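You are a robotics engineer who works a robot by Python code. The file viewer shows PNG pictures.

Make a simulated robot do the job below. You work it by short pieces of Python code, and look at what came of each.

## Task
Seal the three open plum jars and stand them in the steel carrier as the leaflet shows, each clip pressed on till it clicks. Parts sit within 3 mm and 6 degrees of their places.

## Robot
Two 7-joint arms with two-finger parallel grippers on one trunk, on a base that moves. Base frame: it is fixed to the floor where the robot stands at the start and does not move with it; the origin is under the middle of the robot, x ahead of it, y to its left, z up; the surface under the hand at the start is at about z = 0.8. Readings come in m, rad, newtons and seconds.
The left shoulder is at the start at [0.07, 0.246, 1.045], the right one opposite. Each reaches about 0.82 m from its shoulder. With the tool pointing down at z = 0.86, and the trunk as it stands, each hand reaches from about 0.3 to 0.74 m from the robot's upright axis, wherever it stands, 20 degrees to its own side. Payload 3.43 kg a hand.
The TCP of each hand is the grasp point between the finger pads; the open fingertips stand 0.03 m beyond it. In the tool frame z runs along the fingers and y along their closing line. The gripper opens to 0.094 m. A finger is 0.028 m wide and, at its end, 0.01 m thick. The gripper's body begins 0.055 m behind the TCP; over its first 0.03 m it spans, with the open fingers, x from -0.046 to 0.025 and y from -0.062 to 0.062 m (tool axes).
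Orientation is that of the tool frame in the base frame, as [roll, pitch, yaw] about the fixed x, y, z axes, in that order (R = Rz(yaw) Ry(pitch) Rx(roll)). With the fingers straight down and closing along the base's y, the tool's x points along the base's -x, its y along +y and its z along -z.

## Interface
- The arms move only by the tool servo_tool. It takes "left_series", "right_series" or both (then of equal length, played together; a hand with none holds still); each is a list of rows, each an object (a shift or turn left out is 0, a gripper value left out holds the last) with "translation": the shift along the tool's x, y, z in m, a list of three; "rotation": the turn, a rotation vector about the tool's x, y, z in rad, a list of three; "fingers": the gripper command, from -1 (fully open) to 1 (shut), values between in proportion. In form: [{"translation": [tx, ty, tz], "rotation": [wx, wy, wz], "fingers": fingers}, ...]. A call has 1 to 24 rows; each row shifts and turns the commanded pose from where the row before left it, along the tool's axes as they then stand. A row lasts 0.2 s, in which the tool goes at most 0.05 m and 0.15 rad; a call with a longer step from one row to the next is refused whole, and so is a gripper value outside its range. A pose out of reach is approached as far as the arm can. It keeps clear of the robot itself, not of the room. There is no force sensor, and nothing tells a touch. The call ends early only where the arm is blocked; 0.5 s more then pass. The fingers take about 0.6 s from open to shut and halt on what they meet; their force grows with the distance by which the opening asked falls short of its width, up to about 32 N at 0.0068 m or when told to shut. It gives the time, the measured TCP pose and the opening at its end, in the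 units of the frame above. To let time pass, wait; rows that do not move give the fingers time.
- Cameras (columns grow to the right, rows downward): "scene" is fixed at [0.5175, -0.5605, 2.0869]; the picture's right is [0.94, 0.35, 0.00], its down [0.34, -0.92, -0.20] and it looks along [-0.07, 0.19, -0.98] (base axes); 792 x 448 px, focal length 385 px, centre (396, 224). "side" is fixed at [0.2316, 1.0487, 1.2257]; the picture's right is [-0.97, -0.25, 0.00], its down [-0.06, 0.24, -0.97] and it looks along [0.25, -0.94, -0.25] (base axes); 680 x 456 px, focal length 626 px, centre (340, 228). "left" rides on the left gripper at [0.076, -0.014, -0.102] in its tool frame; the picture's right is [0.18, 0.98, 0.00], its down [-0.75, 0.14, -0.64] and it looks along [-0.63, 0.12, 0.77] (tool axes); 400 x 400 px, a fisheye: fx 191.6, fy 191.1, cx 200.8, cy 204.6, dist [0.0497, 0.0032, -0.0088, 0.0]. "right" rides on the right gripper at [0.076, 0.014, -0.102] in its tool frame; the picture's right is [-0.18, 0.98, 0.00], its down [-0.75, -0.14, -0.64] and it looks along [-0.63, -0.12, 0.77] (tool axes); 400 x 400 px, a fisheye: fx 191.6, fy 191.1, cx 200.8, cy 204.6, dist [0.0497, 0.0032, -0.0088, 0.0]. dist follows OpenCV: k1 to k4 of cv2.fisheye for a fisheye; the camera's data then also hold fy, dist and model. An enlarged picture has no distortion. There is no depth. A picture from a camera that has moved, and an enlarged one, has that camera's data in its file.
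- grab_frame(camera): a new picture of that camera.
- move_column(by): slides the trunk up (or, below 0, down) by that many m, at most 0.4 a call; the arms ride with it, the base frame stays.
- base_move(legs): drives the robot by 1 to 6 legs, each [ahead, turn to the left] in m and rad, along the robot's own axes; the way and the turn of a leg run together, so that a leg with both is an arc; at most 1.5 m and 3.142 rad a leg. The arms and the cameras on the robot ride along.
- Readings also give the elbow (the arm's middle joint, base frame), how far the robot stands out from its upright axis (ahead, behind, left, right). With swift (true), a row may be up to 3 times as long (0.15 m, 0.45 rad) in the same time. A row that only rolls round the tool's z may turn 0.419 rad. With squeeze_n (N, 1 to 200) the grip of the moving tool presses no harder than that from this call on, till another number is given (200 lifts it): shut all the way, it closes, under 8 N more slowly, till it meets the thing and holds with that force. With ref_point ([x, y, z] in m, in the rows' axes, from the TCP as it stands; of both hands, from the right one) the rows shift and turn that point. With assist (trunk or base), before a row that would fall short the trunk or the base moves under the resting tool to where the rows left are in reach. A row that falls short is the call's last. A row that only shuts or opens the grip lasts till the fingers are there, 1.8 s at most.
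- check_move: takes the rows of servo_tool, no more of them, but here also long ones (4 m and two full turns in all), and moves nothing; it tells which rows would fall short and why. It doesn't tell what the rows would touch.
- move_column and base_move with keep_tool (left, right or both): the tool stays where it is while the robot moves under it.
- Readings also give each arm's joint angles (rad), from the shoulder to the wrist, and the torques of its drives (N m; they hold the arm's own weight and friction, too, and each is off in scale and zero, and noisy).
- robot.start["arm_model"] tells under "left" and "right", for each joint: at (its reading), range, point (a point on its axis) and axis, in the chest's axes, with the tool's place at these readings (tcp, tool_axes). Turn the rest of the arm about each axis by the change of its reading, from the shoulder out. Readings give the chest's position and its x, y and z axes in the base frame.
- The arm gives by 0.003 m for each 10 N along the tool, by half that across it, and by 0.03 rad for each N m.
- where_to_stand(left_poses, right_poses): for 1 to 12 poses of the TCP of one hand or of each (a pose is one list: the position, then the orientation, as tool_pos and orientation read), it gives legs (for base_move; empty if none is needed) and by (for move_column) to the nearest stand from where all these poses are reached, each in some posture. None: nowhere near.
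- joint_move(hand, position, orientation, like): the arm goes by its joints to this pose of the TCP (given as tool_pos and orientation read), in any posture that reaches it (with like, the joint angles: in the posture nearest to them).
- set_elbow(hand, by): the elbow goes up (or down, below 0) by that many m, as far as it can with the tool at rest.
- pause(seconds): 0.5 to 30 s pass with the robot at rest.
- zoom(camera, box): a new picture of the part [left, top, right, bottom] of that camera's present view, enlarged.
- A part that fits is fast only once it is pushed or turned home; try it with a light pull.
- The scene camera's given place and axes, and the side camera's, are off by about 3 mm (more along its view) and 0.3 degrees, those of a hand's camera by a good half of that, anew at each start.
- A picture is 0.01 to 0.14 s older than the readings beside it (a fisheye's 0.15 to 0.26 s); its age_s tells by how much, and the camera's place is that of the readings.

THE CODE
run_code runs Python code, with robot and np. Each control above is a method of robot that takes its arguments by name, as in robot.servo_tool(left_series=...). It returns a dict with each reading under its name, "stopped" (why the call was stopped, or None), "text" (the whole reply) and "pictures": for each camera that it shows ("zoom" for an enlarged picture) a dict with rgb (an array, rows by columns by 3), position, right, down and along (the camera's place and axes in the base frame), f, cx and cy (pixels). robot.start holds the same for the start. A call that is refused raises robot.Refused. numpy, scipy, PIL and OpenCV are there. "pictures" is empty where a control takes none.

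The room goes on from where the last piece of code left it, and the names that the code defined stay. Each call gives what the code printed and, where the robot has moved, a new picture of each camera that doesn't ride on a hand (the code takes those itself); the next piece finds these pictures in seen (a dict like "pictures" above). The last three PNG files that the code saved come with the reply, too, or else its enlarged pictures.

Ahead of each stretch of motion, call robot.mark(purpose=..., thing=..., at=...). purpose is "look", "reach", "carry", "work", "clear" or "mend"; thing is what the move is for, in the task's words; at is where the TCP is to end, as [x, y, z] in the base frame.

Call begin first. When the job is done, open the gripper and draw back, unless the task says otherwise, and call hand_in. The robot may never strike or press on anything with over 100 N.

Request:
begin()

```text
The code runs in /workdir/runs/start0.
time_s: 0.0
left_tool_pos: [0.4229, -0.0402, 1.0601]
left_orientation: [3.14, 0.0, -3.14]
left_opening: 0.0941
left_joint angles: [2.295, 0.178, 1.347, 1.503, 1.672, 1.901, -2.513]
left_joint torques: [12.13, 4.36, 5.87, -5.36, 0.01, 0.03, 0.01]
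left_elbow: [0.2921, 0.2698, 1.2326]
right_tool_pos: [0.3821, -0.4457, 1.0455]
right_orientation: [3.141, 0.001, 3.141]
right_opening: 0.0939
right_joint angles: [2.96, -0.138, -0.705, 1.885, 0.649, -1.438, -0.358]
right_joint torques: [8.7, -4.69, -2.51, -6.47, 0.1, 0.01, 0.13]
right_elbow: [0.1449, -0.2247, 1.3246]
trunk travel left (down, up): [-0.625, 0.215]
robot x, y, heading: [-0.0034, -0.0022, -0.0]
stands out: [0.481, 0.272, 0.335, 0.508]
chest position: [0.0007, 0.0001, 1.0448]
chest axes: [[1.0, 0.0, -0.0001], [0.0, 1.0, 0.0001], [0.0001, -0.0001, 1.0]]
at 0 s; pictures: scene, side
```

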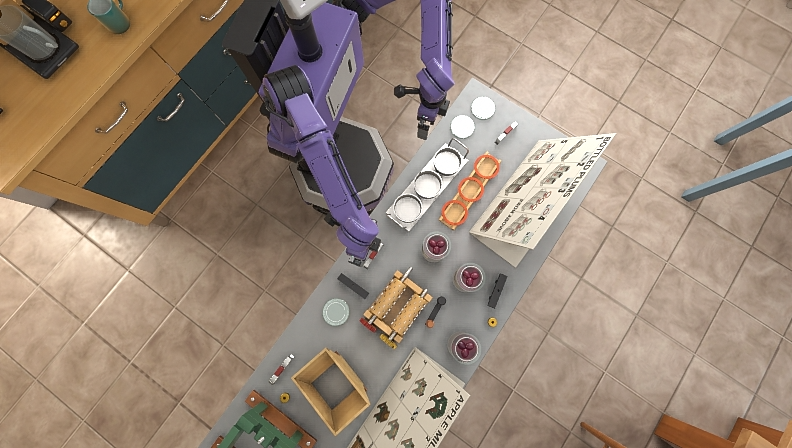

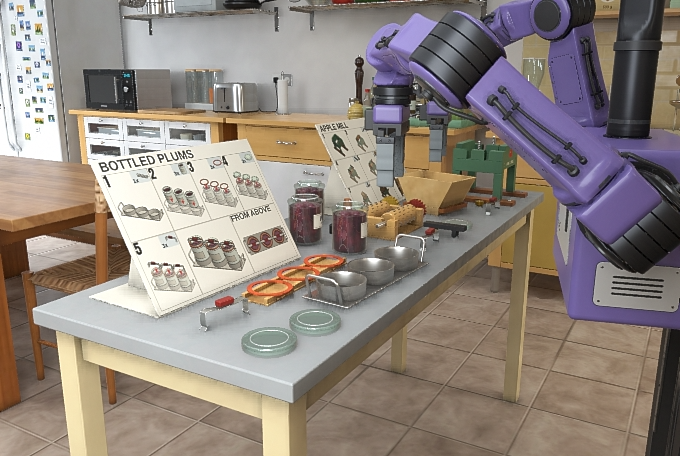

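```python
from PIL import Image
import json
def save(p,name):
    Image.fromarray(p['rgb']).save(name)
r=robot.zoom(camera='side',box=[85,135,305,320]); p=r['pictures']['zoom']; save(p,'z1.png'); print(p['rgb'].shape,{k:v for k,v in p.items() if k!='rgb'})
r=robot.zoom(camera='scene',box=[460,120,630,280]); save(r['pictures']['zoom'],'z2.png')
print(robot.start.keys()); print(robot.start['arm_model'])
```

```text
(456, 680, 3) {'position': array([0.2316, 1.0487, 1.2257]), 'right': array([-0.9674, -0.2532,  0.    ]), 'down': array([-0.0629,  0.2404, -0.9686]), 'along': array([ 0.2452, -0.9371, -0.2485]), 'f': 1544.1, 'cx': 697.4, 'cy': 229.2, 'age_s': 0.12}
dict_keys(['stopped', 'text', 'time_s', 'left_tool_pos', 'left_orientation', 'left_opening', 'left_joint angles', 'left_joint torques', 'left_elbow', 'right_tool_pos', 'right_orientation', 'right_opening', 'right_joint angles', 'right_joint torques', 'right_elbow', 'trunk travel left (down, up)', 'robot x, y, heading', 'stands out', 'chest position', 'chest axes', 'pictures', 'arm_model'])
{'left': {'at': [2.29511, 0.17837, 1.34722, 1.50238, 1.6722, 1.90101, -2.51293], 'range': [[-1.15192, 2.96706], [-0.40143, 2.56563], [-2.56563, 2.56563], [0.03491, 2.51327], [-2.86234, 2.86234], [-2.86234, 2.86234], [-3.00197, 3.00197]], 'point': [[0.0699, 0.1772, 0.0001], [0.0699, 0.2464, 0.0], [0.1339, 0.2618, 0.0567], [0.2915, 0.2694, 0.1873], [0.3476, 0.1754, 0.206], [0.4219, -0.0396, 0.2046], [0.4219, -0.0396, 0.1496]], 'axis': [[0.0, -1.0, 0.0001], [-0.6627, 0.0001, 0.7489], [-0.737, -0.1776, -0.6521], [0.6167, 0.2181, -0.7564], [-0.3263, 0.9452, 0.0065], [0.508, 0.701, 0.5005], [-0.001, 0.0002, 1.0]], 'slides': [False, False, False, False, False, False, False], 'tcp': [0.422, -0.0396, 0.0146], 'tool_axes': [[-1.0, -0.001, -0.001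], [-0.001, 1.0, -0.0002], [0.001, -0.0002, -1.0]]}, 'right': {'at': [2.96008, -0.13806, -0.70476, 1.88513, 0.64996, -1.43867, -0.35779], 'range': [[-1.15192, 2.96706], [-0.40143, 2.56563], [-2.56563, 2.56563], [0.03491, 2.51327], [-2.86234, 2.86234], [-2.86234, 2.86234], [-3.00197, 3.00197]], 'point': [[0.0699, -0.1769, 0.0001], [0.0699, -0.2462, 0.0001], [0.0854, -0.2342, 0.0847], [0.1443, -0.2253, 0.2807], [0.2284, -0.2972, 0.2704], [0.3813, -0.4457, 0.1912], [0.3813, -0.4457, 0.1362]], 'axis': [[0.0, -1.0, 0.0001], [0.9836, 0.0, -0.1804], [0.1787, 0.1377, 0.9742], [0.6184, 0.7544, -0.22], [0.6726, -0.6529, -0.3484], [-0.3029, -0.8113, -0.5], [0.0004, -0.0003, -1.0]], 'slides': [False, False, False, False, False, False, False], 'tcp': [0.3814, -0.4458, 0.0012], 'tool_axes': [[-1.0, -0.0001, -0.0004], [-0.0001, 1.0, -0.0003], [0.0004, -0.0003, -1.0]]}}
at 0 s; pictures: z1.png, z2.png
```

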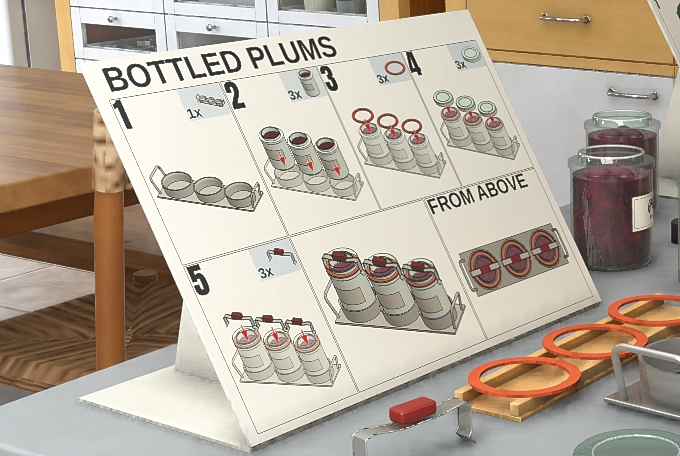

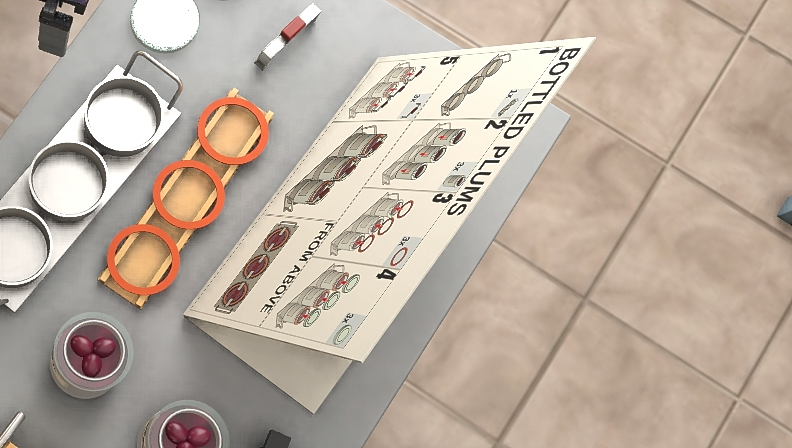

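```python
r=robot.zoom(camera='side',box=[135,222,245,300]); save(r['pictures']['zoom'],'z1.png')
r=robot.zoom(camera='side',box=[200,195,300,275]); save(r['pictures']['zoom'],'z2.png')
r=robot.zoom(camera='side',box=[155,145,270,222]); save(r['pictures']['zoom'],'z3.png')
```

```text
at 0 s; pictures: z1.png, z2.png, z3.png
```

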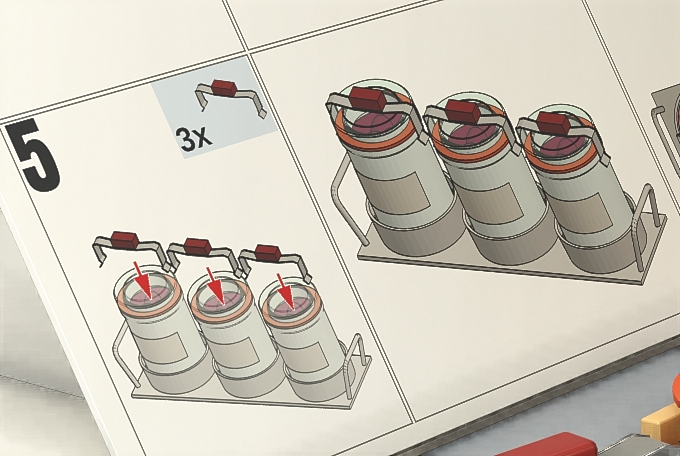

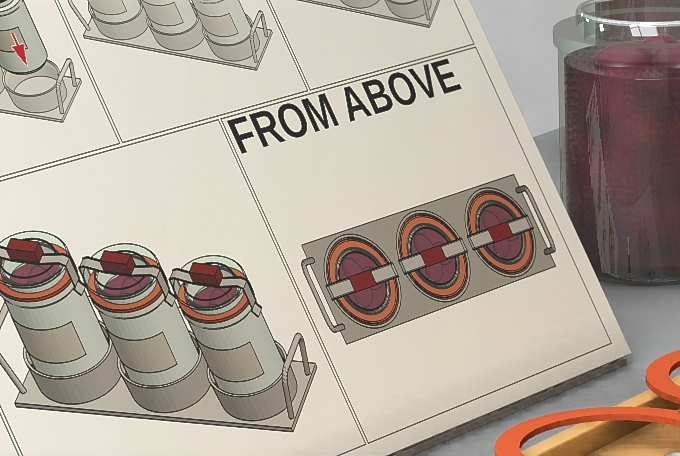

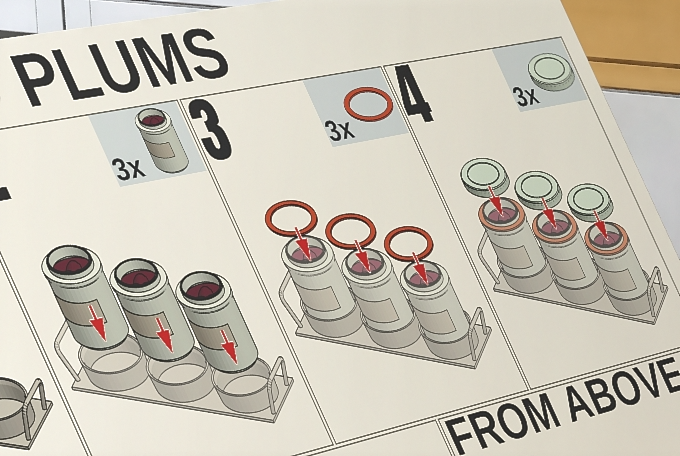

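```python
Z={}
def zoom(cam,box,name):
    r=robot.zoom(camera=cam,box=box); p=r['pictures']['zoom']; save(p,name+'.png'); Z[name]=p; return p
zoom('scene',[375,85,545,240],'a1')
zoom('scene',[310,215,520,375],'a2')
zoom('scene',[250,290,400,420],'a3')
```

```text
at 0 s; pictures: a1.png, a2.png, a3.png
```

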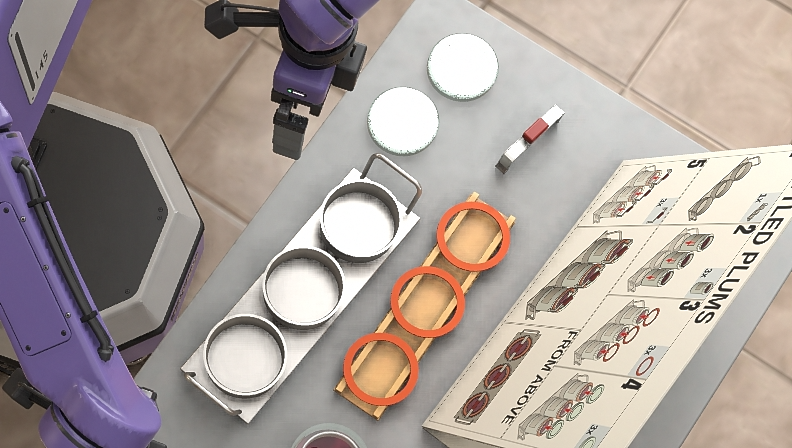

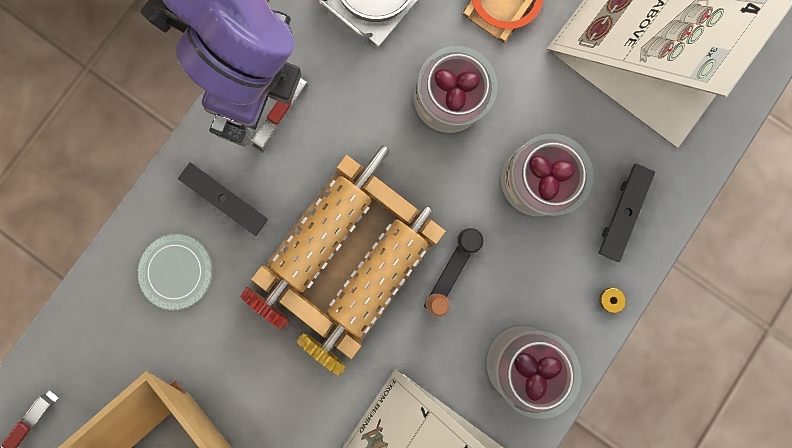

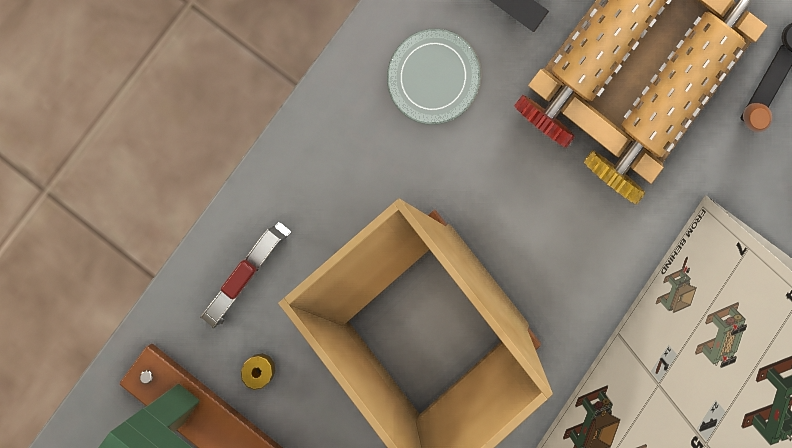

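```python
zoom('side',[190,245,370,365],'b1')
zoom('side',[275,170,395,265],'b2')
zoom('side',[290,215,450,320],'b3')
```

```text
at 0 s; pictures: b1.png, b2.png, b3.png
```

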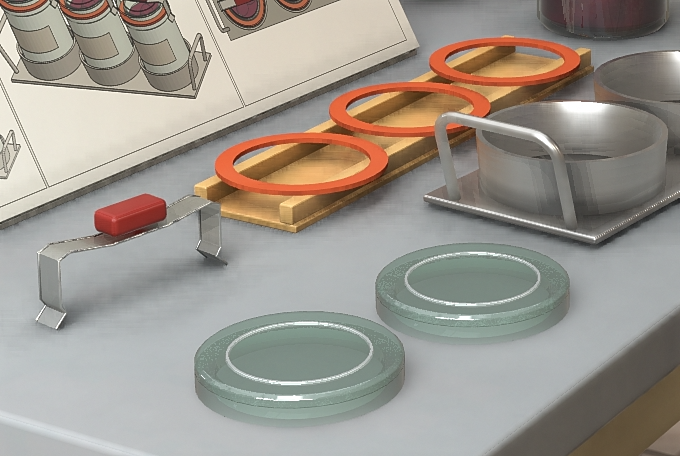

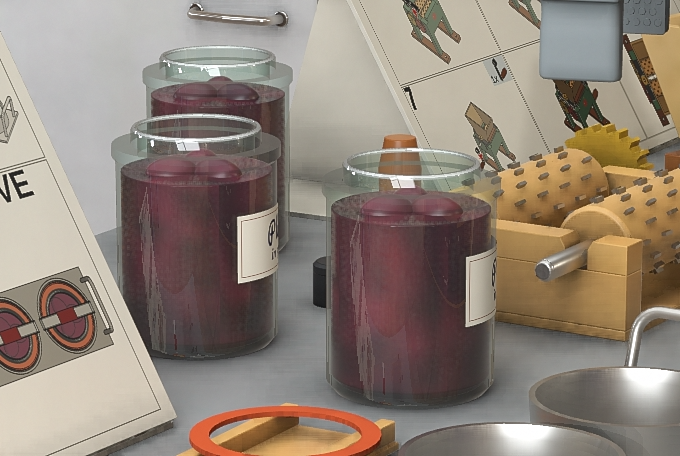

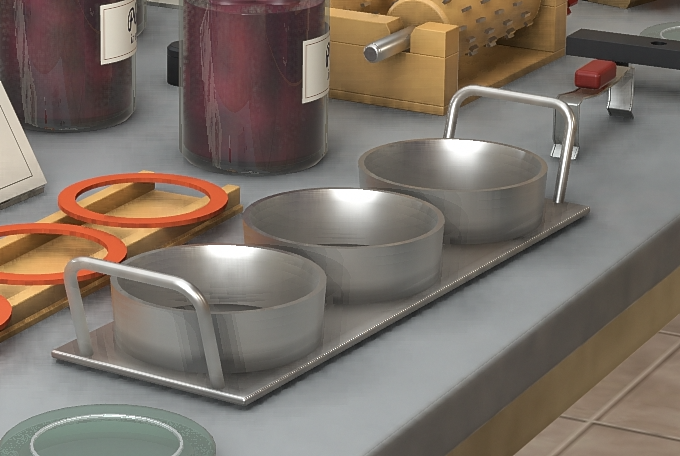

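```python
import cv2
from scipy.spatial.transform import Rotation as Rot
from scipy.optimize import least_squares
np.set_printoptions(precision=4,suppress=True,linewidth=160)
def ray(p,u,v):
    if p.get('model')=='fisheye' or ('dist' in p and p['dist'] is not None and np.any(p['dist'])):
        K=np.array([[p['f'],0,p['cx']],[0,p['fy'],p['cy']],[0,0,1.]])
        x,y=cv2.fisheye.undistortPoints(np.array([[[u,v]]],float),K,np.array(p['dist'],float))[0,0]
    else:
        x=(u-p['cx'])/p['f']; y=(v-p['cy'])/p['f']
    d=p['along']+x*p['right']+y*p['down']; return d/np.linalg.norm(d)
def onz(p,u,v,z):
    d=ray(p,u,v); return p['position']+d*(z-p['position'][2])/d[2]
def proj(p,X):
    X=np.atleast_2d(X)-p['position']
    c=np.stack([X@p['right'],X@p['down'],X@p['along']],1)
    if 'dist' in p and p['dist'] is not None and np.any(p['dist']):
        r=np.hypot(c[:,0],c[:,1]); th=np.arctan2(r,c[:,2]); k=p['dist']
        td=th*(1+k[0]*th**2+k[1]*th**4+k[2]*th**6+k[3]*th**8)
        return np.stack([p['cx']+p['f']*td*c[:,0]/np.maximum(r,1e-12),p['cy']+p['fy']*td*c[:,1]/np.maximum(r,1e-12)],1)
    return np.stack([p['cx']+p['f']*c[:,0]/c[:,2],p['cy']+p['f']*c[:,1]/c[:,2]],1)
def tri(*obs):
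    A=np.zeros((3,3));b=np.zeros(3)
    for p,u,v in obs:
        d=ray(p,u,v);M=np.eye(3)-np.outer(d,d);A+=M;b+=M@p['position']
    X=np.linalg.solve(A,b)
    return X,[float(np.linalg.norm(np.cross(X-p['position'],ray(p,u,v)))) for p,u,v in obs]
print('ring1',tri((Z['a1'],473,236),(Z['b1'],301,161)))
print('ring2',tri((Z['a1'],428,301),(Z['b1'],410,107)))
print('ring3',tri((Z['a1'],380.5,369),(Z['b1'],504,59)))
print('lid1',tri((Z['a1'],463,66),(Z['b1'],299,352)))
print('lid2',tri((Z['a1'],403,120),(Z['b1'],472,278)))
print('clip1',tri((Z['a1'],535,130),(Z['b1'],130,205)))
print('cup1',tri((Z['a1'],360,219),(Z['b3'],218,277)))
print('cup2',tri((Z['a1'],303,286),(Z['b3'],344,217)))
print('cup3',tri((Z['a1'],245,354),(Z['b3'],452,165)))
print('jar1',tri((Z['a2'],457,86),(Z['b2'],411,163)))
print('jar2',tri((Z['a2'],553,174),(Z['b2'],196,127)))
print('jar3',tri((Z['a2'],541,375),(Z['b2'],217,56)))
print('clip2',tri((Z['a2'],279,111),(Z['b3'],595,67)))
print('plate corner',tri((Z['a1'],421,216),(Z['b3'],52,351)))
for n,uv in [('lid3',(434,76)),('clip3',(238,279))]:
    print(n,onz(Z['a3'],*uv,0.82))
```

```text
ring1 (array([ 0.6483, -0.012 ,  0.8185]), [0.00021277107159313797, 0.00021277107159311333])
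ring2 (array([ 0.6227, -0.1083,  0.8183]), [0.0006489034054626001, 0.0006489034054625913])
ring3 (array([ 0.5973, -0.2063,  0.8178]), [0.00011186317403122065, 0.00011186317403135562])
lid1 (array([0.569 , 0.1982, 0.815 ]), [2.3167035263068575e-05, 2.3167035263320523e-05])
lid2 (array([0.5224, 0.1034, 0.8147]), [0.0003848777068724541, 0.0003848777068724106])
clip1 (array([0.6746, 0.1309, 0.8449]), [1.812347647049797e-05, 1.8123476470590856e-05])
cup1 (array([ 0.5149, -0.0458,  0.8353]), [0.00056778881173629, 0.0005677888117366104])
cup2 (array([ 0.479 , -0.1479,  0.8348]), [0.0003914744722938234, 0.00039147447229381804])
cup3 (array([ 0.4436, -0.249 ,  0.8343]), [0.000533617100068829, 0.000533617100068934])
jar1 (array([ 0.5737, -0.3515,  0.9143]), [0.00044228119599269423, 0.0004422811959926516])
jar2 (array([ 0.702 , -0.4059,  0.915 ]), [3.160384027851938e-05, 3.1603840278599755e-05])
jar3 (array([ 0.7546, -0.6079,  0.9149]), [0.0007190831510525067, 0.0007190831510524452])
clip2 (array([ 0.3933, -0.4387,  0.842 ]), [0.0004366732642191441, 0.0004366732642192235])
plate corner (array([ 0.5817, -0.0056,  0.8086]), [0.0008207230269591479, 0.000820723026959185])
lid3 [ 0.3458 -0.651   0.82  ]
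clip3 [ 0.2479 -0.8786  0.82  ]
at 0 s; pictures: none, as the robot has not moved
```

```python
def zoomat(cam,X,name,mag=6):
    p=robot.start['pictures'][cam]
    u,v=proj(p,np.array(X))[0]
    H,W=p['rgb'].shape[:2]
    w=W/mag/2;h=H/mag/2
    u=np.clip(u,w,W-w);v=np.clip(v,h,H-h)
    return zoom(cam,[float(u-w),float(v-h),float(u+w),float(v+h)],name)
def up(name,box,s=3,out=None):
    im=Image.fromarray(Z[name]['rgb']).crop(box); im=im.resize((im.width*s,im.height*s),Image.BICUBIC); im.save(out or name+'_up.png')
zoomat('side',[0.5737,-0.3515,0.865],'j1s',7)
zoomat('side',[0.702,-0.4059,0.875],'j2s',7)
zoomat('scene',[0.63,-0.38,0.9],'j12t',6)
```

```text
at 0 s; pictures: j1s.png, j2s.png, j12t.png
```

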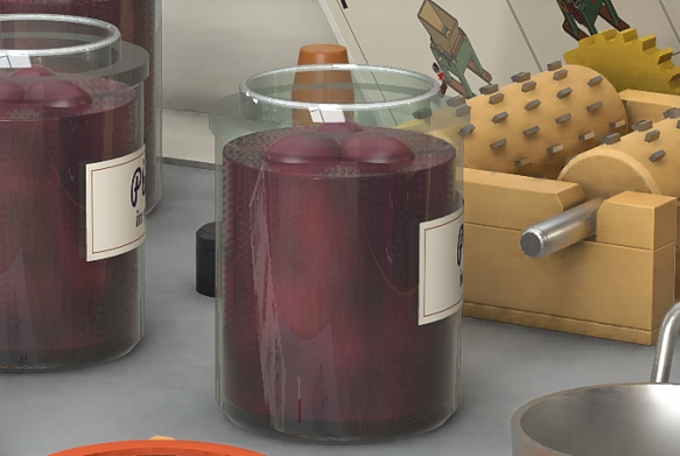

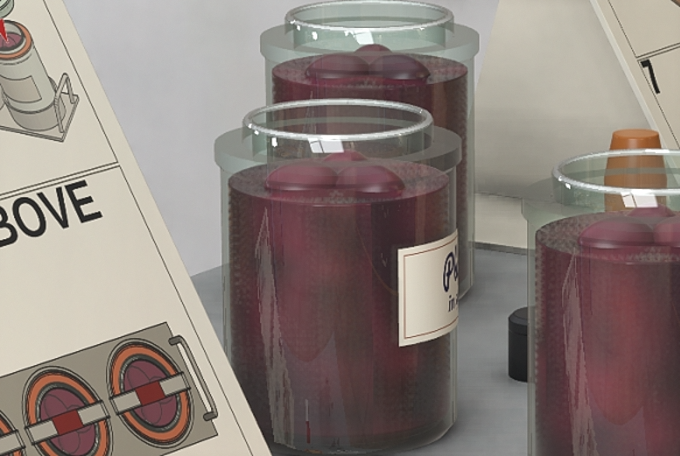

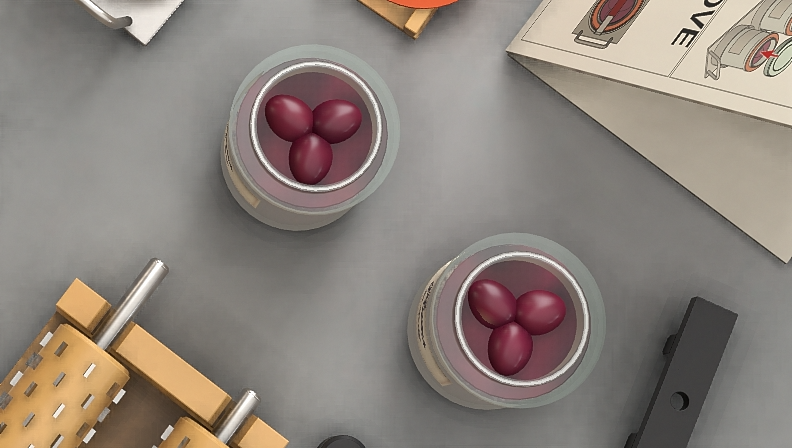

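```python
from PIL import ImageDraw
def circ(c,r,n=90):
    a=np.linspace(0,2*np.pi,n); return np.array(c)+r*np.stack([np.cos(a),np.sin(a),0*a],1)
def overlay(p,curves,out,s=2,box=None,dots=True):
    im=Image.fromarray(p['rgb'])
    if box is None: box=(0,0,im.width,im.height)
    im=im.crop(box); im=im.resize((int(im.width*s),int(im.height*s)),Image.BICUBIC); d=ImageDraw.Draw(im)
    cols=['lime','red','cyan','yellow','magenta','blue']
    for i,c in enumerate(curves):
        uv=(proj(p,c)-np.array(box[:2])+OFF)*s
        for u,v in uv: d.ellipse([u-.8,v-.8,u+.8,v+.8],fill=cols[i%6])
    im.save(out)
OFF=0.0
j=np.array([0.5737,-0.3515,0])
cs=[circ(j+[0,0,0.915],0.033),circ(j+[0,0,0.904],0.044),circ(j+[0,0,0.898],0.044),circ(j+[0,0,0.806],0.042)]
overlay(Z['j1s'],cs,'o1.png',s=2.5,box=(180,20,500,456))
overlay(Z['j12t'],cs,'o2.png',s=4,box=(200,20,420,240))
```

```text
at 0 s; pictures: o1.png, o2.png
```

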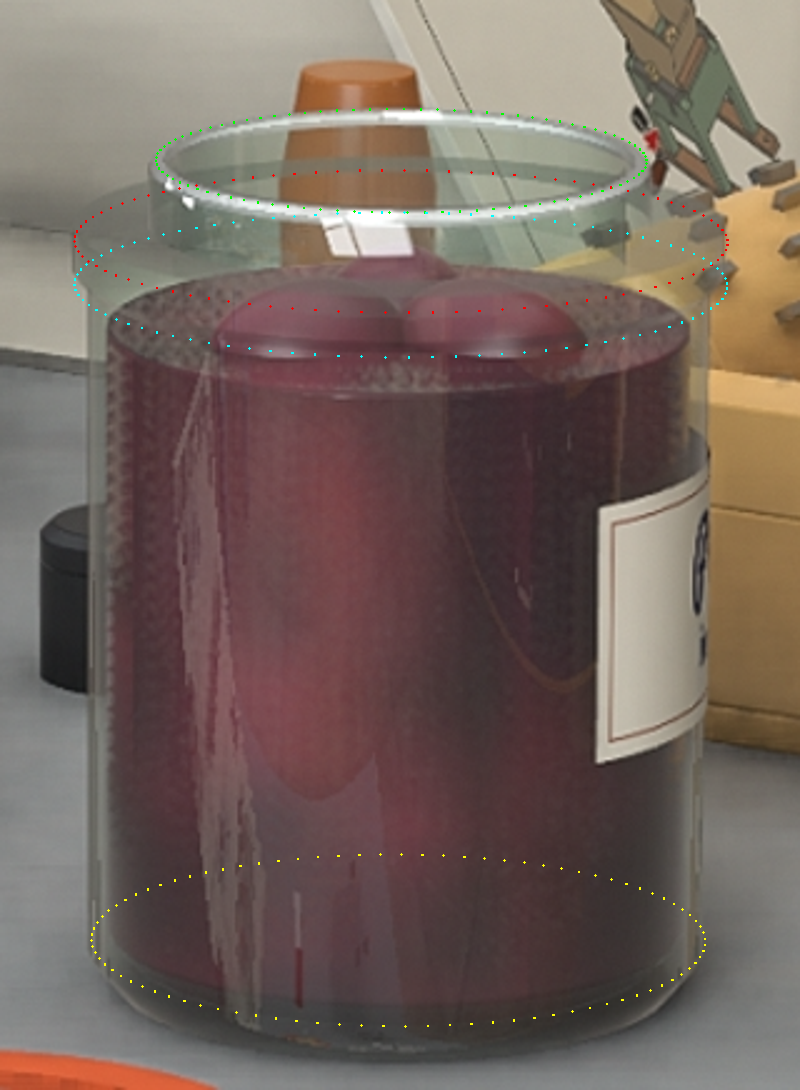

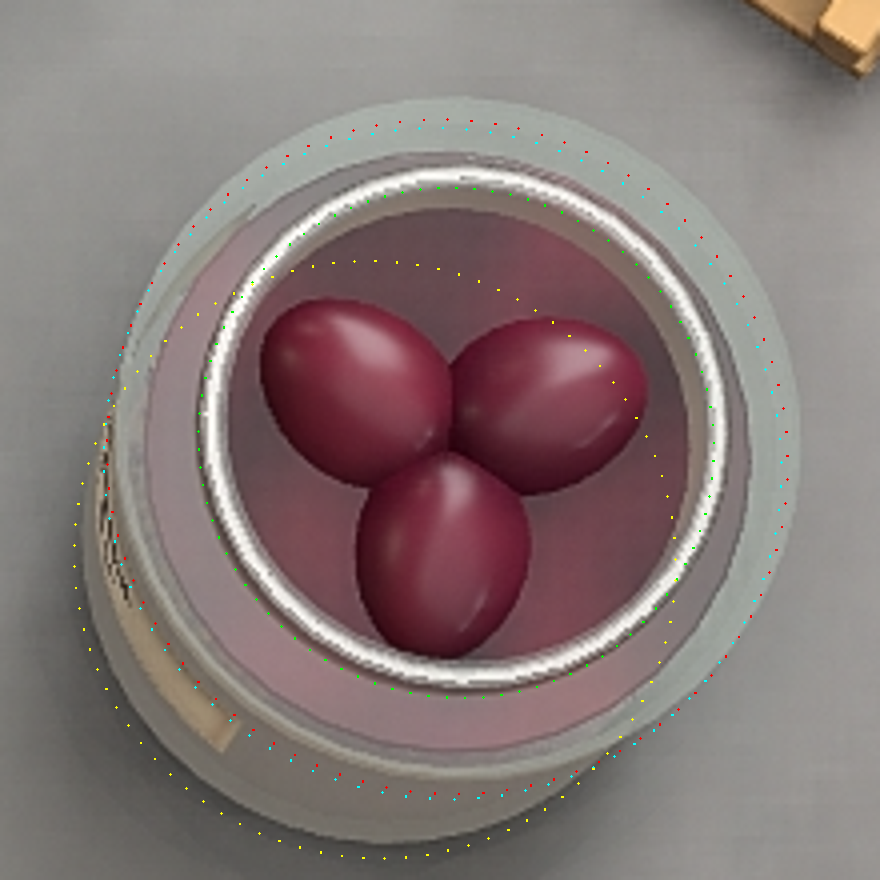

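```python
def grab(cam,name):
    r=robot.grab_frame(camera=cam); p=r['pictures'][cam]; Z[name]=p
    im=Image.fromarray(p['rgb']); im.resize((im.width*2,im.height*2),Image.BICUBIC).save(name+'.png'); return p
p=grab('left','L0'); print({k:v for k,v in p.items() if k!='rgb'})
p=grab('right','R0'); print({k:v for k,v in p.items() if k!='rgb'})
print(r.keys()); print(r['text'])
```

```text
{'position': array([ 0.3464, -0.0537,  1.1604]), 'right': array([-0.184 ,  0.9829, -0.001 ]), 'down': array([0.752 , 0.1414, 0.6439]), 'along': array([ 0.6331,  0.1177, -0.7651]), 'f': 191.6, 'cx': 200.8, 'cy': 204.6, 'fy': 191.1, 'dist': array([ 0.0497,  0.0032, -0.0088,  0.    ]), 'model': 'fisheye', 'age_s': 0.153}
{'position': array([ 0.3034, -0.4318,  1.1458]), 'right': array([ 0.1835,  0.983 , -0.0003]), 'down': array([ 0.7532, -0.1404,  0.6427]), 'along': array([ 0.6318, -0.1181, -0.7661]), 'f': 191.6, 'cx': 200.8, 'cy': 204.6, 'fy': 191.1, 'dist': array([ 0.0497,  0.0032, -0.0088,  0.    ]), 'model': 'fisheye', 'age_s': 0.177}
dict_keys(['stopped', 'text', '5.91 times; it has an f, cx and cy of its own', 'pictures'])
5.91 times; it has an f, cx and cy of its own
at 0 s; pictures: L0.png, R0.png
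```

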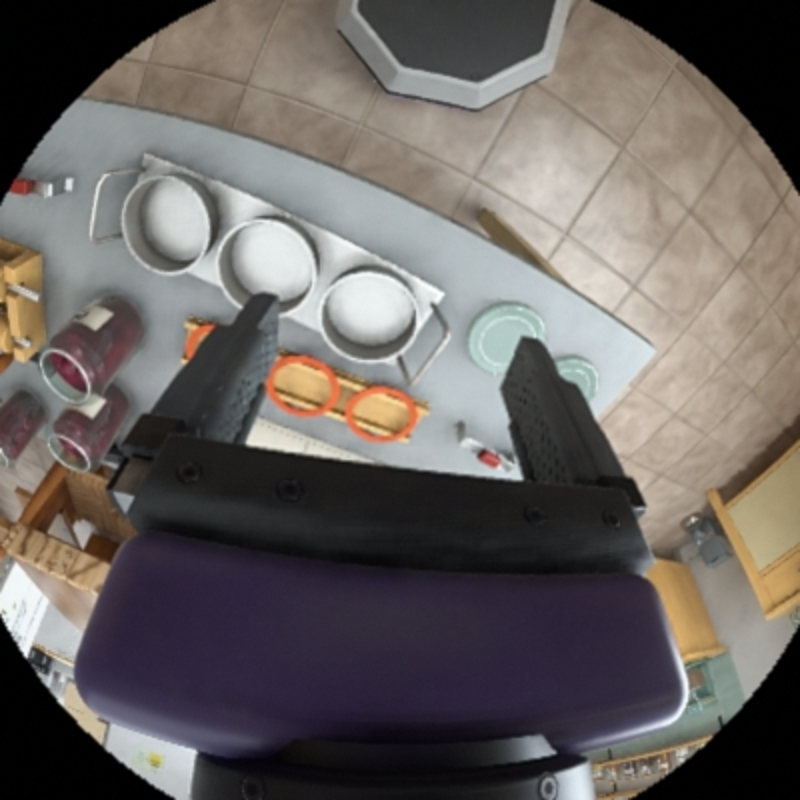

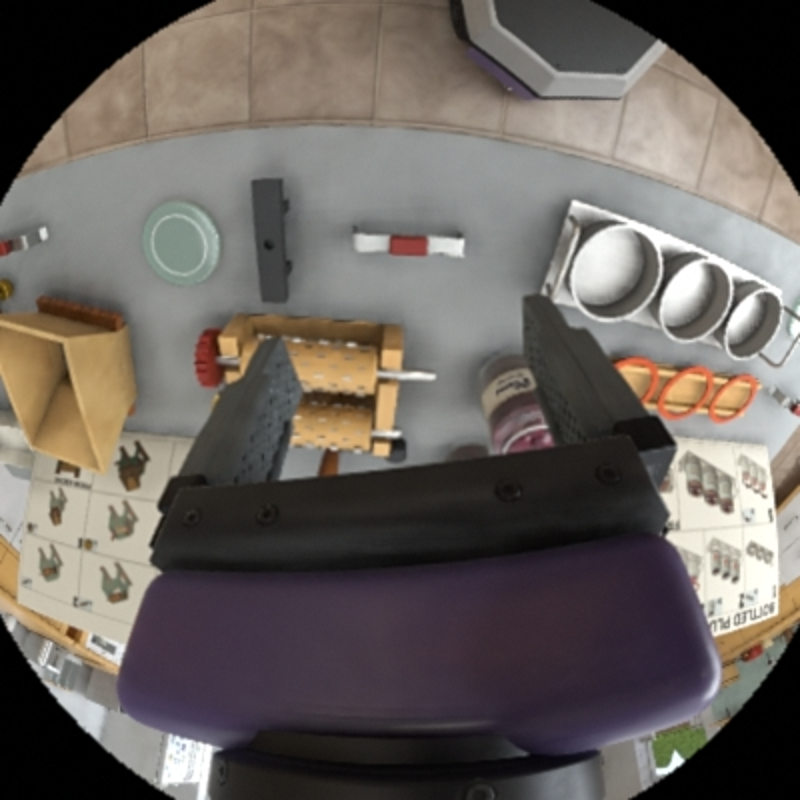

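```python
def hz(cam,X,name,half=40,base=None):
    p=base if base is not None else robot.grab_frame(camera=cam)['pictures'][cam]
    u,v=proj(p,np.array(X))[0]
    u=np.clip(u,half,400-half);v=np.clip(v,half,400-half)
    return zoom(cam,[float(u-half),float(v-half),float(u+half),float(v+half)],name)
p=hz('right',[0.3933,-0.4387,0.83],'c2r',36); print(p['rgb'].shape,{k:v for k,v in p.items() if k!='rgb'})
hz('left',[0.5149,-0.0458,0.83],'cu1l',45)
hz('left',[0.6483,-0.012,0.818],'r1l',33)
```

```text
(400, 400, 3) {'position': array([ 0.3034, -0.4318,  1.1458]), 'right': array([ 0.1835,  0.983 , -0.0003]), 'down': array([ 0.7532, -0.1404,  0.6427]), 'along': array([ 0.6318, -0.1181, -0.7661]), 'f': 872.2, 'cx': 168.5, 'cy': 609.4, 'age_s': 0.177}
at 0 s; pictures: c2r.png, cu1l.png, r1l.png
```

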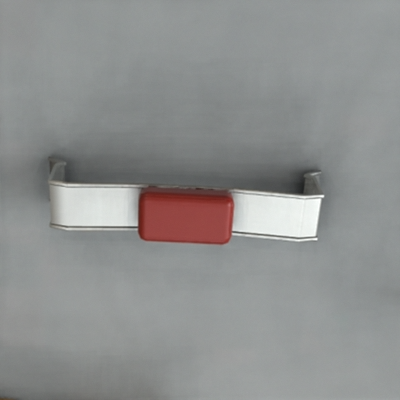

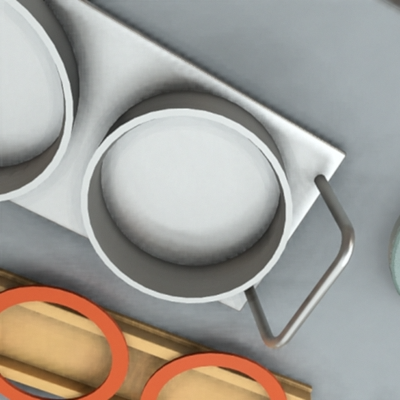

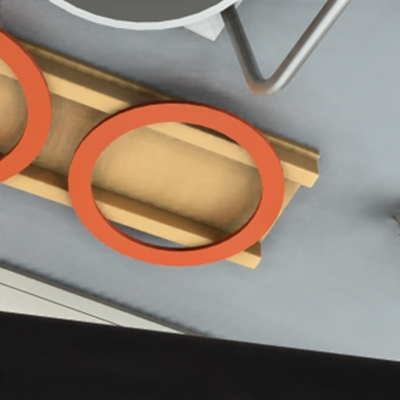

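```python
from scipy.ndimage import map_coordinates, gaussian_filter
OFF=0.0
def normals(uv):
    t=np.gradient(uv,axis=0); t/=np.linalg.norm(t,axis=1,keepdims=True)+1e-12
    return np.stack([t[:,1],-t[:,0]],1)
def find_edges(p,pts,w=5,chan=None,pol=0,cen=None,sig=0.8):
    img=p['rgb'].astype(float)
    if chan is not None: img=chan(img)[...,None]
    img=gaussian_filter(img,(sig,sig,0))
    uv=proj(p,pts); n=normals(uv)
    if cen is not None:
        c=proj(p,cen)[0]; n*=np.sign(((uv-c)*n).sum(1))[:,None]
    s=np.arange(-w,w+.01,0.25)
    P=uv[:,None,:]+s[None,:,None]*n[:,None,:]
    prof=np.stack([map_coordinates(img[...,k],[P[...,1]-.5,P[...,0]-.5],order=3,mode='nearest') for k in range(img.shape[2])],-1)
    g=np.gradient(prof,axis=1)*4
    G=np.linalg.norm(g,axis=2) if pol==0 else pol*g.mean(2)
    i=G.argmax(1); st=G.max(1)
    H,W=img.shape[:2]
    ok=(i>0)&(i<len(s)-1)&(uv[:,0]>w)&(uv[:,0]<W-w)&(uv[:,1]>w)&(uv[:,1]<H-w)
    return uv+s[i][:,None]*n,n,st,ok
def fit_circle(views,c0,r0,free='xyr',w=(8,4,2.5),chan=None,pol=0,minst=2,mask=None,n=120):
    x=np.array([*c0,r0],float); idx=['xyzr'.index(k) for k in free]
    for ww in w:
        E=[]
        for p in views:
            pts=circ(x[:3],x[3],n)
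            e,nn,st,ok=find_edges(p,pts,ww,chan,pol,cen=x[:3]); ok&=st>minst
            if mask is not None: ok&=mask(p,pts,x)
            E.append((p,e,nn,ok))
        def res(y):
            xx=x.copy(); xx[idx]=y; pts=circ(xx[:3],xx[3],n)
            return np.concatenate([((proj(p,pts)-e)*nn).sum(1)[ok] for p,e,nn,ok in E])
        s=least_squares(res,x[idx],loss='cauchy',f_scale=0.6,x_scale=0.001); x[idx]=s.x
    rr=res(s.x)
    return x,float(np.median(abs(rr))),len(rr)
orange=lambda im: im[...,0]-1.0*im[...,1]
rings0=[[0.6483,-0.012,0.8185],[0.6227,-0.1083,0.8185],[0.5973,-0.2063,0.8185]]
cups0=[[0.5149,-0.0458,0.835],[0.479,-0.1479,0.835],[0.4436,-0.249,0.835]]
for i in range(3):
    zoomat('scene',rings0[i],f'r{i}t');zoomat('side',rings0[i],f'r{i}s');hz('left',rings0[i],f'r{i}l',33);hz('right',rings0[i],f'r{i}r',30)
    zoomat('scene',cups0[i],f'cu{i}t');zoomat('side',cups0[i],f'cu{i}s');hz('left',cups0[i],f'cu{i}l',42);hz('right',cups0[i],f'cu{i}r',38)
for i in range(3):
    for k in 'tl':
        print(i,k,fit_circle([Z[f'r{i}{k}']],rings0[i],0.044,chan=orange,pol=-1),fit_circle([Z[f'r{i}{k}']],rings0[i],0.035,chan=orange,pol=1))
def sheet(items,out,cell=400,cols=3):
    ims=[]
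    for it in items:
        p,curves=it[:2]
        im=Image.fromarray(p['rgb']); 
        if len(it)>2: box=it[2]
        else:
            uv=proj(p,np.concatenate(curves)); c=(uv.min(0)+uv.max(0))/2; h=(uv.max(0)-uv.min(0)).max()/2*1.25
            box=tuple(int(round(a)) for a in (c[0]-h,c[1]-h)); h=int(2*h); box=(box[0],box[1],box[0]+h,box[1]+h)
        s=cell/(box[2]-box[0]); im=im.crop(box).resize((cell,int(round((box[3]-box[1])*s))),Image.BICUBIC); d=ImageDraw.Draw(im)
        cl=['lime','blue','red','cyan','yellow','magenta']
        for i,c in enumerate(curves):
            for u,v in (proj(p,c)-np.array(box[:2]))*s: d.ellipse([u-.8,v-.8,u+.8,v+.8],fill=cl[i%6])
        ims.append(im)
    cols=min(cols,len(ims)); rows=-(-len(ims)//cols); S=Image.new('RGB',(cols*cell,rows*cell))
    for i,im in enumerate(ims): S.paste(im,((i%cols)*cell,(i//cols)*cell))
    S.save(out)
import os,glob
for f in glob.glob('*.png'): os.remove(f)
def zoom(cam,box,name,sv=False):
    r=robot.zoom(camera=cam,box=box); p=r['pictures']['zoom']; Z[name]=p
    if sv: save(p,name+'.png')
    return p
sheet([(Z[f'cu{i}{k}'],[circ(cups0[i],0.05,60),circ(cups0[i],0.047,60)]) for i in range(3) for k in 'tslr'],'s1.png',cols=4)
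sheet([(Z[f'r{i}{k}'],[circ(rings0[i],0.044,60),circ(rings0[i],0.035,60)]) for i in range(3) for k in 'tslr'],'s2.png',cols=4)
```

```text
0 t (array([ 0.6491, -0.0119,  0.8185,  0.0441]), 0.029287337408868692, 120) (array([ 0.6491, -0.0119,  0.8185,  0.0349]), 0.02351485121240262, 120)
0 l (array([ 0.6465, -0.0133,  0.8185,  0.0455]), 0.9859988015492422, 17) (array([ 0.6442, -0.0228,  0.8185,  0.0335]), 0.42365751455185297, 86)
1 t (array([ 0.6234, -0.1091,  0.8185,  0.044 ]), 0.010735072922348848, 120) (array([ 0.6234, -0.1091,  0.8185,  0.0349]), 0.008148526606787517, 120)
1 l (array([ 0.6196, -0.1179,  0.8185,  0.0434]), 0.13661289082228809, 98) (array([ 0.6186, -0.1179,  0.8185,  0.0336]), 0.45242802713858754, 91)
2 t (array([ 0.5977, -0.2063,  0.8185,  0.044 ]), 0.002362640432034294, 120) (array([ 0.5976, -0.2063,  0.8185,  0.0349]), 0.010997104119543572, 120)
2 l (array([ 0.6038, -0.2045,  0.8185,  0.0541]), 0.4953605241007415, 15) (array([ 0.6209, -0.1762,  0.8185,  0.0753]), 0.35826549067019964, 8)
at 0 s; pictures: s1.png, s2.png
```

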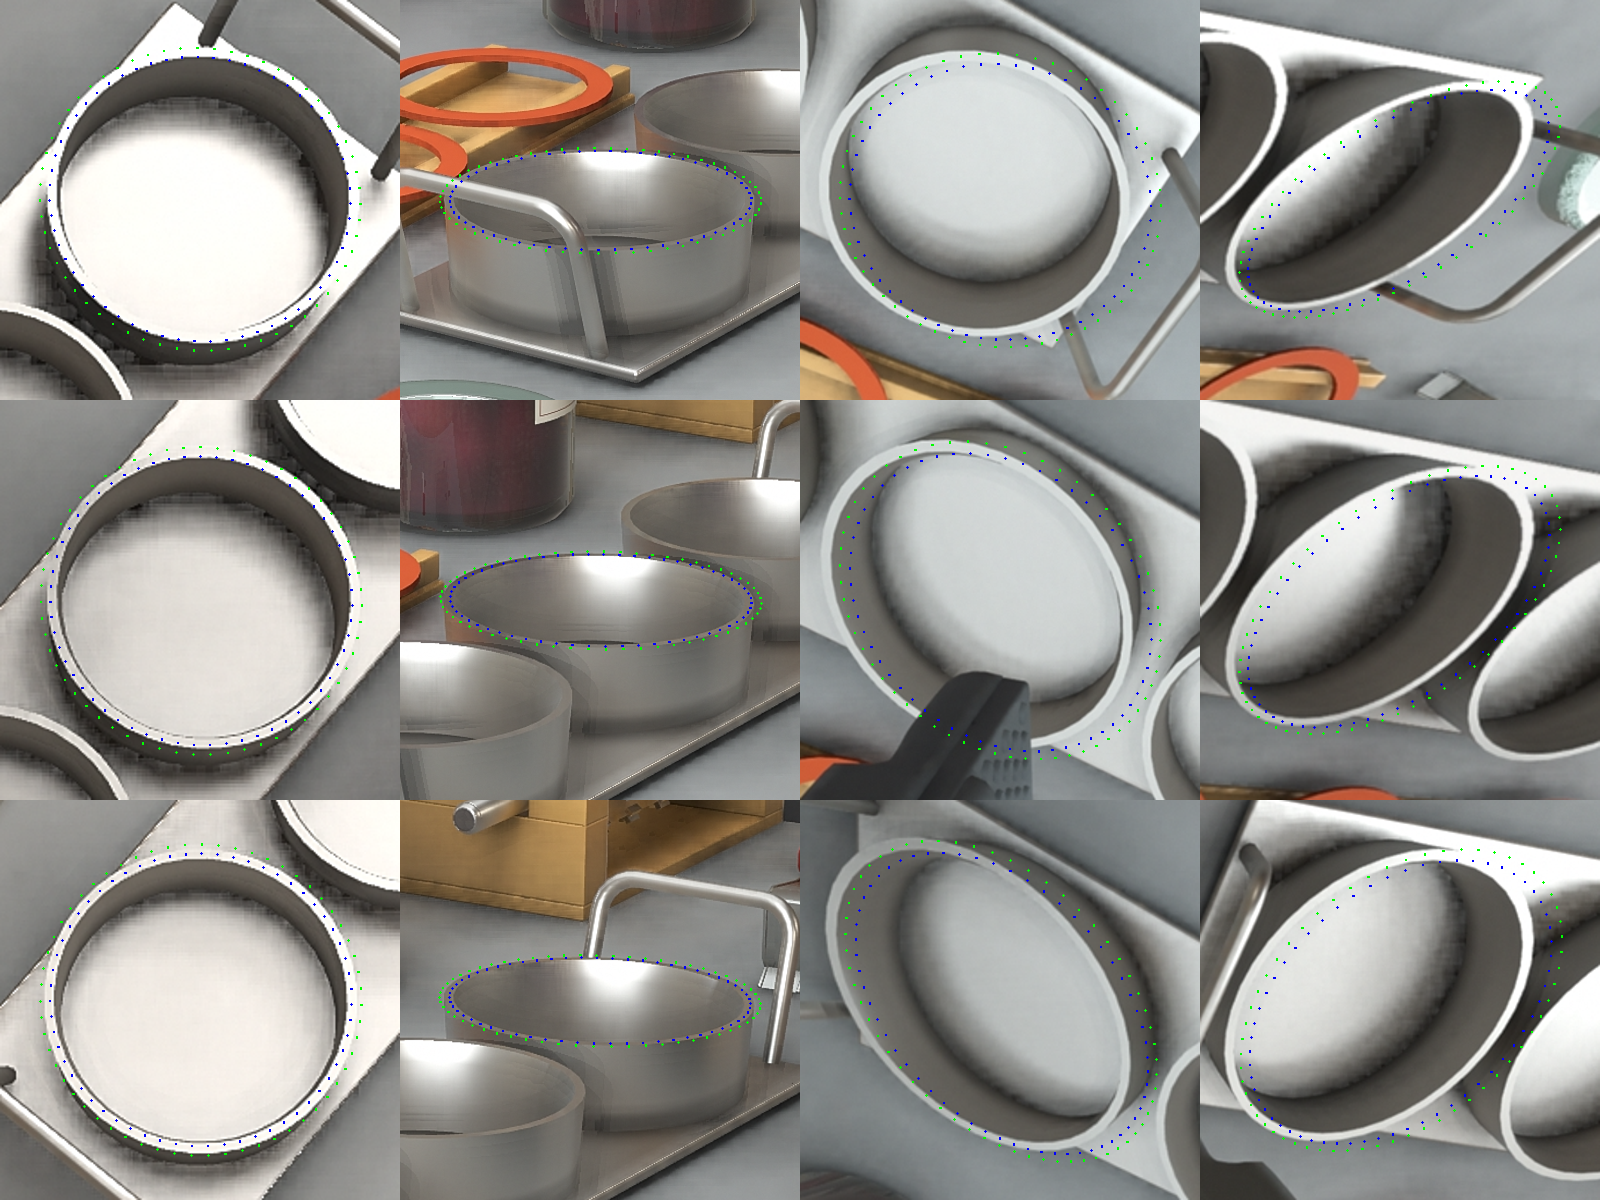

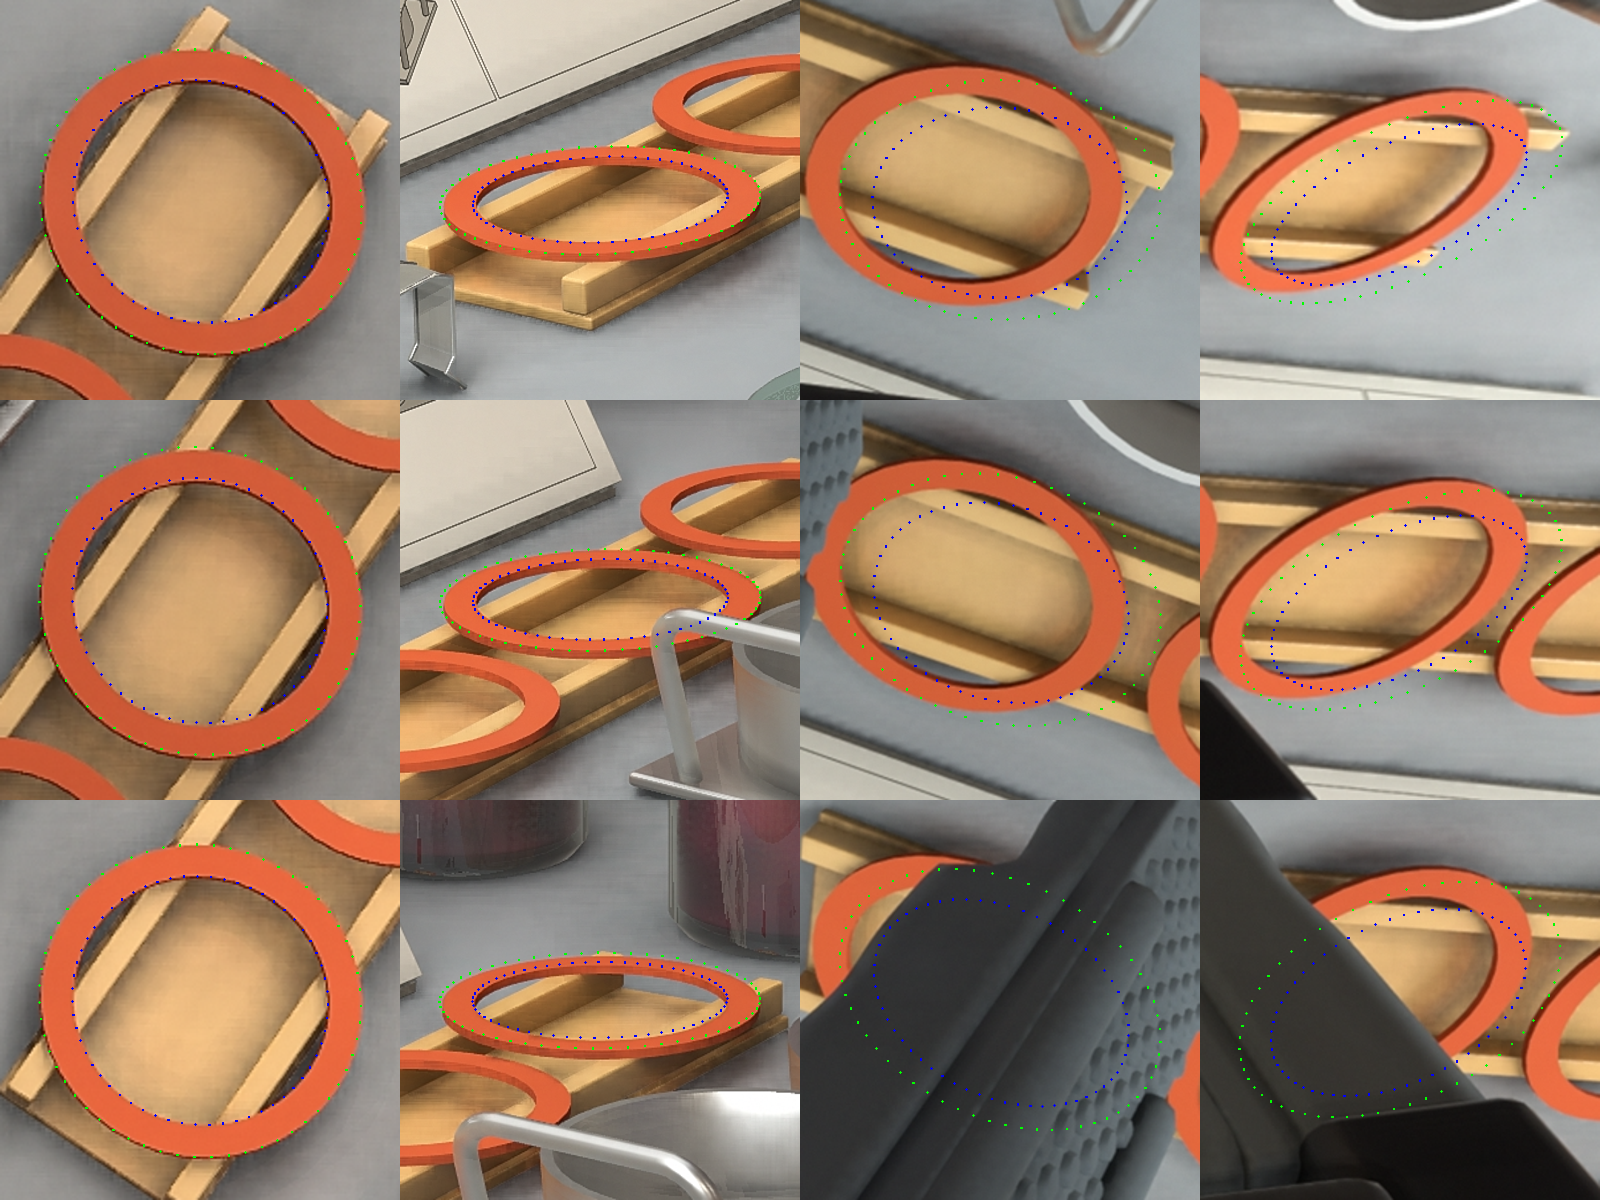

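```python
def side_mask(sign,thr=0.0):
    def m(p,pts,x):
        rad=(pts-x[:3])[:,:2]/x[3]; v=(p['position']-pts); v/=np.linalg.norm(v,axis=1,keepdims=True)
        return sign*(rad*v[:,:2]).sum(1)>thr
    return m
near=side_mask(1); far=side_mask(-1)
grey=lambda im: im.mean(2)
def collect(p,c0,specs,w=(8,4,2.5),n=160,freez=False):
    # specs: list of (r,dz,chan,pol,mask,minst); returns centre and edge points
    c=np.array(c0,float)
    for ww in w:
        E=[]
        for r,dz,chan,pol,mask,minst in specs:
            cc=c+[0,0,dz]; pts=circ(cc,r,n); e,nn,st,ok=find_edges(p,pts,ww,chan,pol,cen=cc); ok&=st>minst
            if mask is not None: ok&=mask(p,pts,np.r_[cc,r])
            E.append((r,dz,e,nn,ok))
        def res(y):
            cc=np.r_[y[:2],y[2] if freez else c[2]]
            return np.concatenate([((proj(p,circ(cc+[0,0,dz],r,n))-e)*nn).sum(1)[ok] for r,dz,e,nn,ok in E])
        s=least_squares(res,c if freez else c[:2],loss='cauchy',f_scale=0.7,x_scale=0.001); c[:len(s.x)]=s.x
    out=[]
    for r,dz,e,nn,ok in E:
        d=((proj(p,circ(c+[0,0,dz],r,n))-e)*nn).sum(1); out.append(e[ok&(abs(d)<1.6)])
    return c,out,float(np.median(abs(res(s.x))))
RS=[(0.044,0,orange,-1,far,8),(0.035,0,orange,1,near,8)]
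CS=[(0.0455,0,grey,1,far,8),(0.0485,0,grey,-1,near,8)]
OBS=[]  # (camname,p,objname,radname,edgepts)
shift={'t':[0,0,0],'s':[0,0,0],'l':[-0.003,-0.009,0],'r':[-0.003,-0.009,0]}
cn={'t':'scene','s':'side','l':'left','r':'right'}
items=[]
for i in range(3):
    for k in 'tslr':
        if not(i==2 and k=='l'):
            p=Z[f'r{i}{k}']; c,out,m=collect(p,np.array(rings0[i])+shift[k],RS,w=(10,5,3)); print('ring',i,k,c,[len(o) for o in out],round(m,2))
            OBS+= [(cn[k],p,f'ring{i}','rro',out[0]),(cn[k],p,f'ring{i}','rri',out[1])]
        if k!='s':
            p=Z[f'cu{i}{k}']; c,out,m=collect(p,np.array(cups0[i])+shift[k],CS,w=(8,4,3)); print('cup',i,k,c,[len(o) for o in out],round(m,2))
            OBS+= [(cn[k],p,f'cup{i}','cri',out[0]),(cn[k],p,f'cup{i}','cro',out[1])]
            items.append((p,[circ(c,0.0455,60),circ(c,0.0485,60)]))
sheet(items,'s1.png')
```

```text
ring 0 t [ 0.6491 -0.0118  0.8185] [84, 76] 0.0
cup 0 t [ 0.5153 -0.0443  0.835 ] [85, 64] 0.49
ring 0 s [ 0.6476 -0.0125  0.8185] [71, 75] 0.49
ring 0 l [ 0.6458 -0.0227  0.8185] [26, 61] 1.33
cup 0 l [ 0.514 -0.054  0.835] [94, 64] 0.79
ring 0 r [ 0.6423 -0.0247  0.8185] [69, 58] 0.52
cup 0 r [ 0.5113 -0.0551  0.835 ] [86, 70] 0.5
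ring 1 t [ 0.6234 -0.109   0.8185] [86, 76] 0.0
cup 1 t [ 0.4794 -0.147   0.835 ] [86, 72] 0.47
ring 1 s [ 0.6217 -0.1082  0.8185] [72, 57] 0.46
ring 1 l [ 0.6201 -0.1183  0.8185] [15, 67] 1.25
cup 1 l [ 0.4784 -0.1552  0.835 ] [74, 65] 0.52
ring 1 r [ 0.617  -0.12    0.8185] [61, 56] 0.5
cup 1 r [ 0.4759 -0.1561  0.835 ] [85, 69] 0.52
ring 2 t [ 0.5977 -0.2062  0.8185] [86, 74] 0.0
cup 2 t [ 0.4436 -0.2495  0.835 ] [87, 73] 0.49
ring 2 s [ 0.596  -0.2039  0.8185] [73, 75] 0.48
cup 2 l [ 0.4425 -0.2563  0.835 ] [91, 69] 0.48
ring 2 r [ 0.5913 -0.2158  0.8185] [40, 34] 0.25
cup 2 r [ 0.4405 -0.2571  0.835 ] [63, 51] 0.75
at 0 s; pictures: s1.png
```

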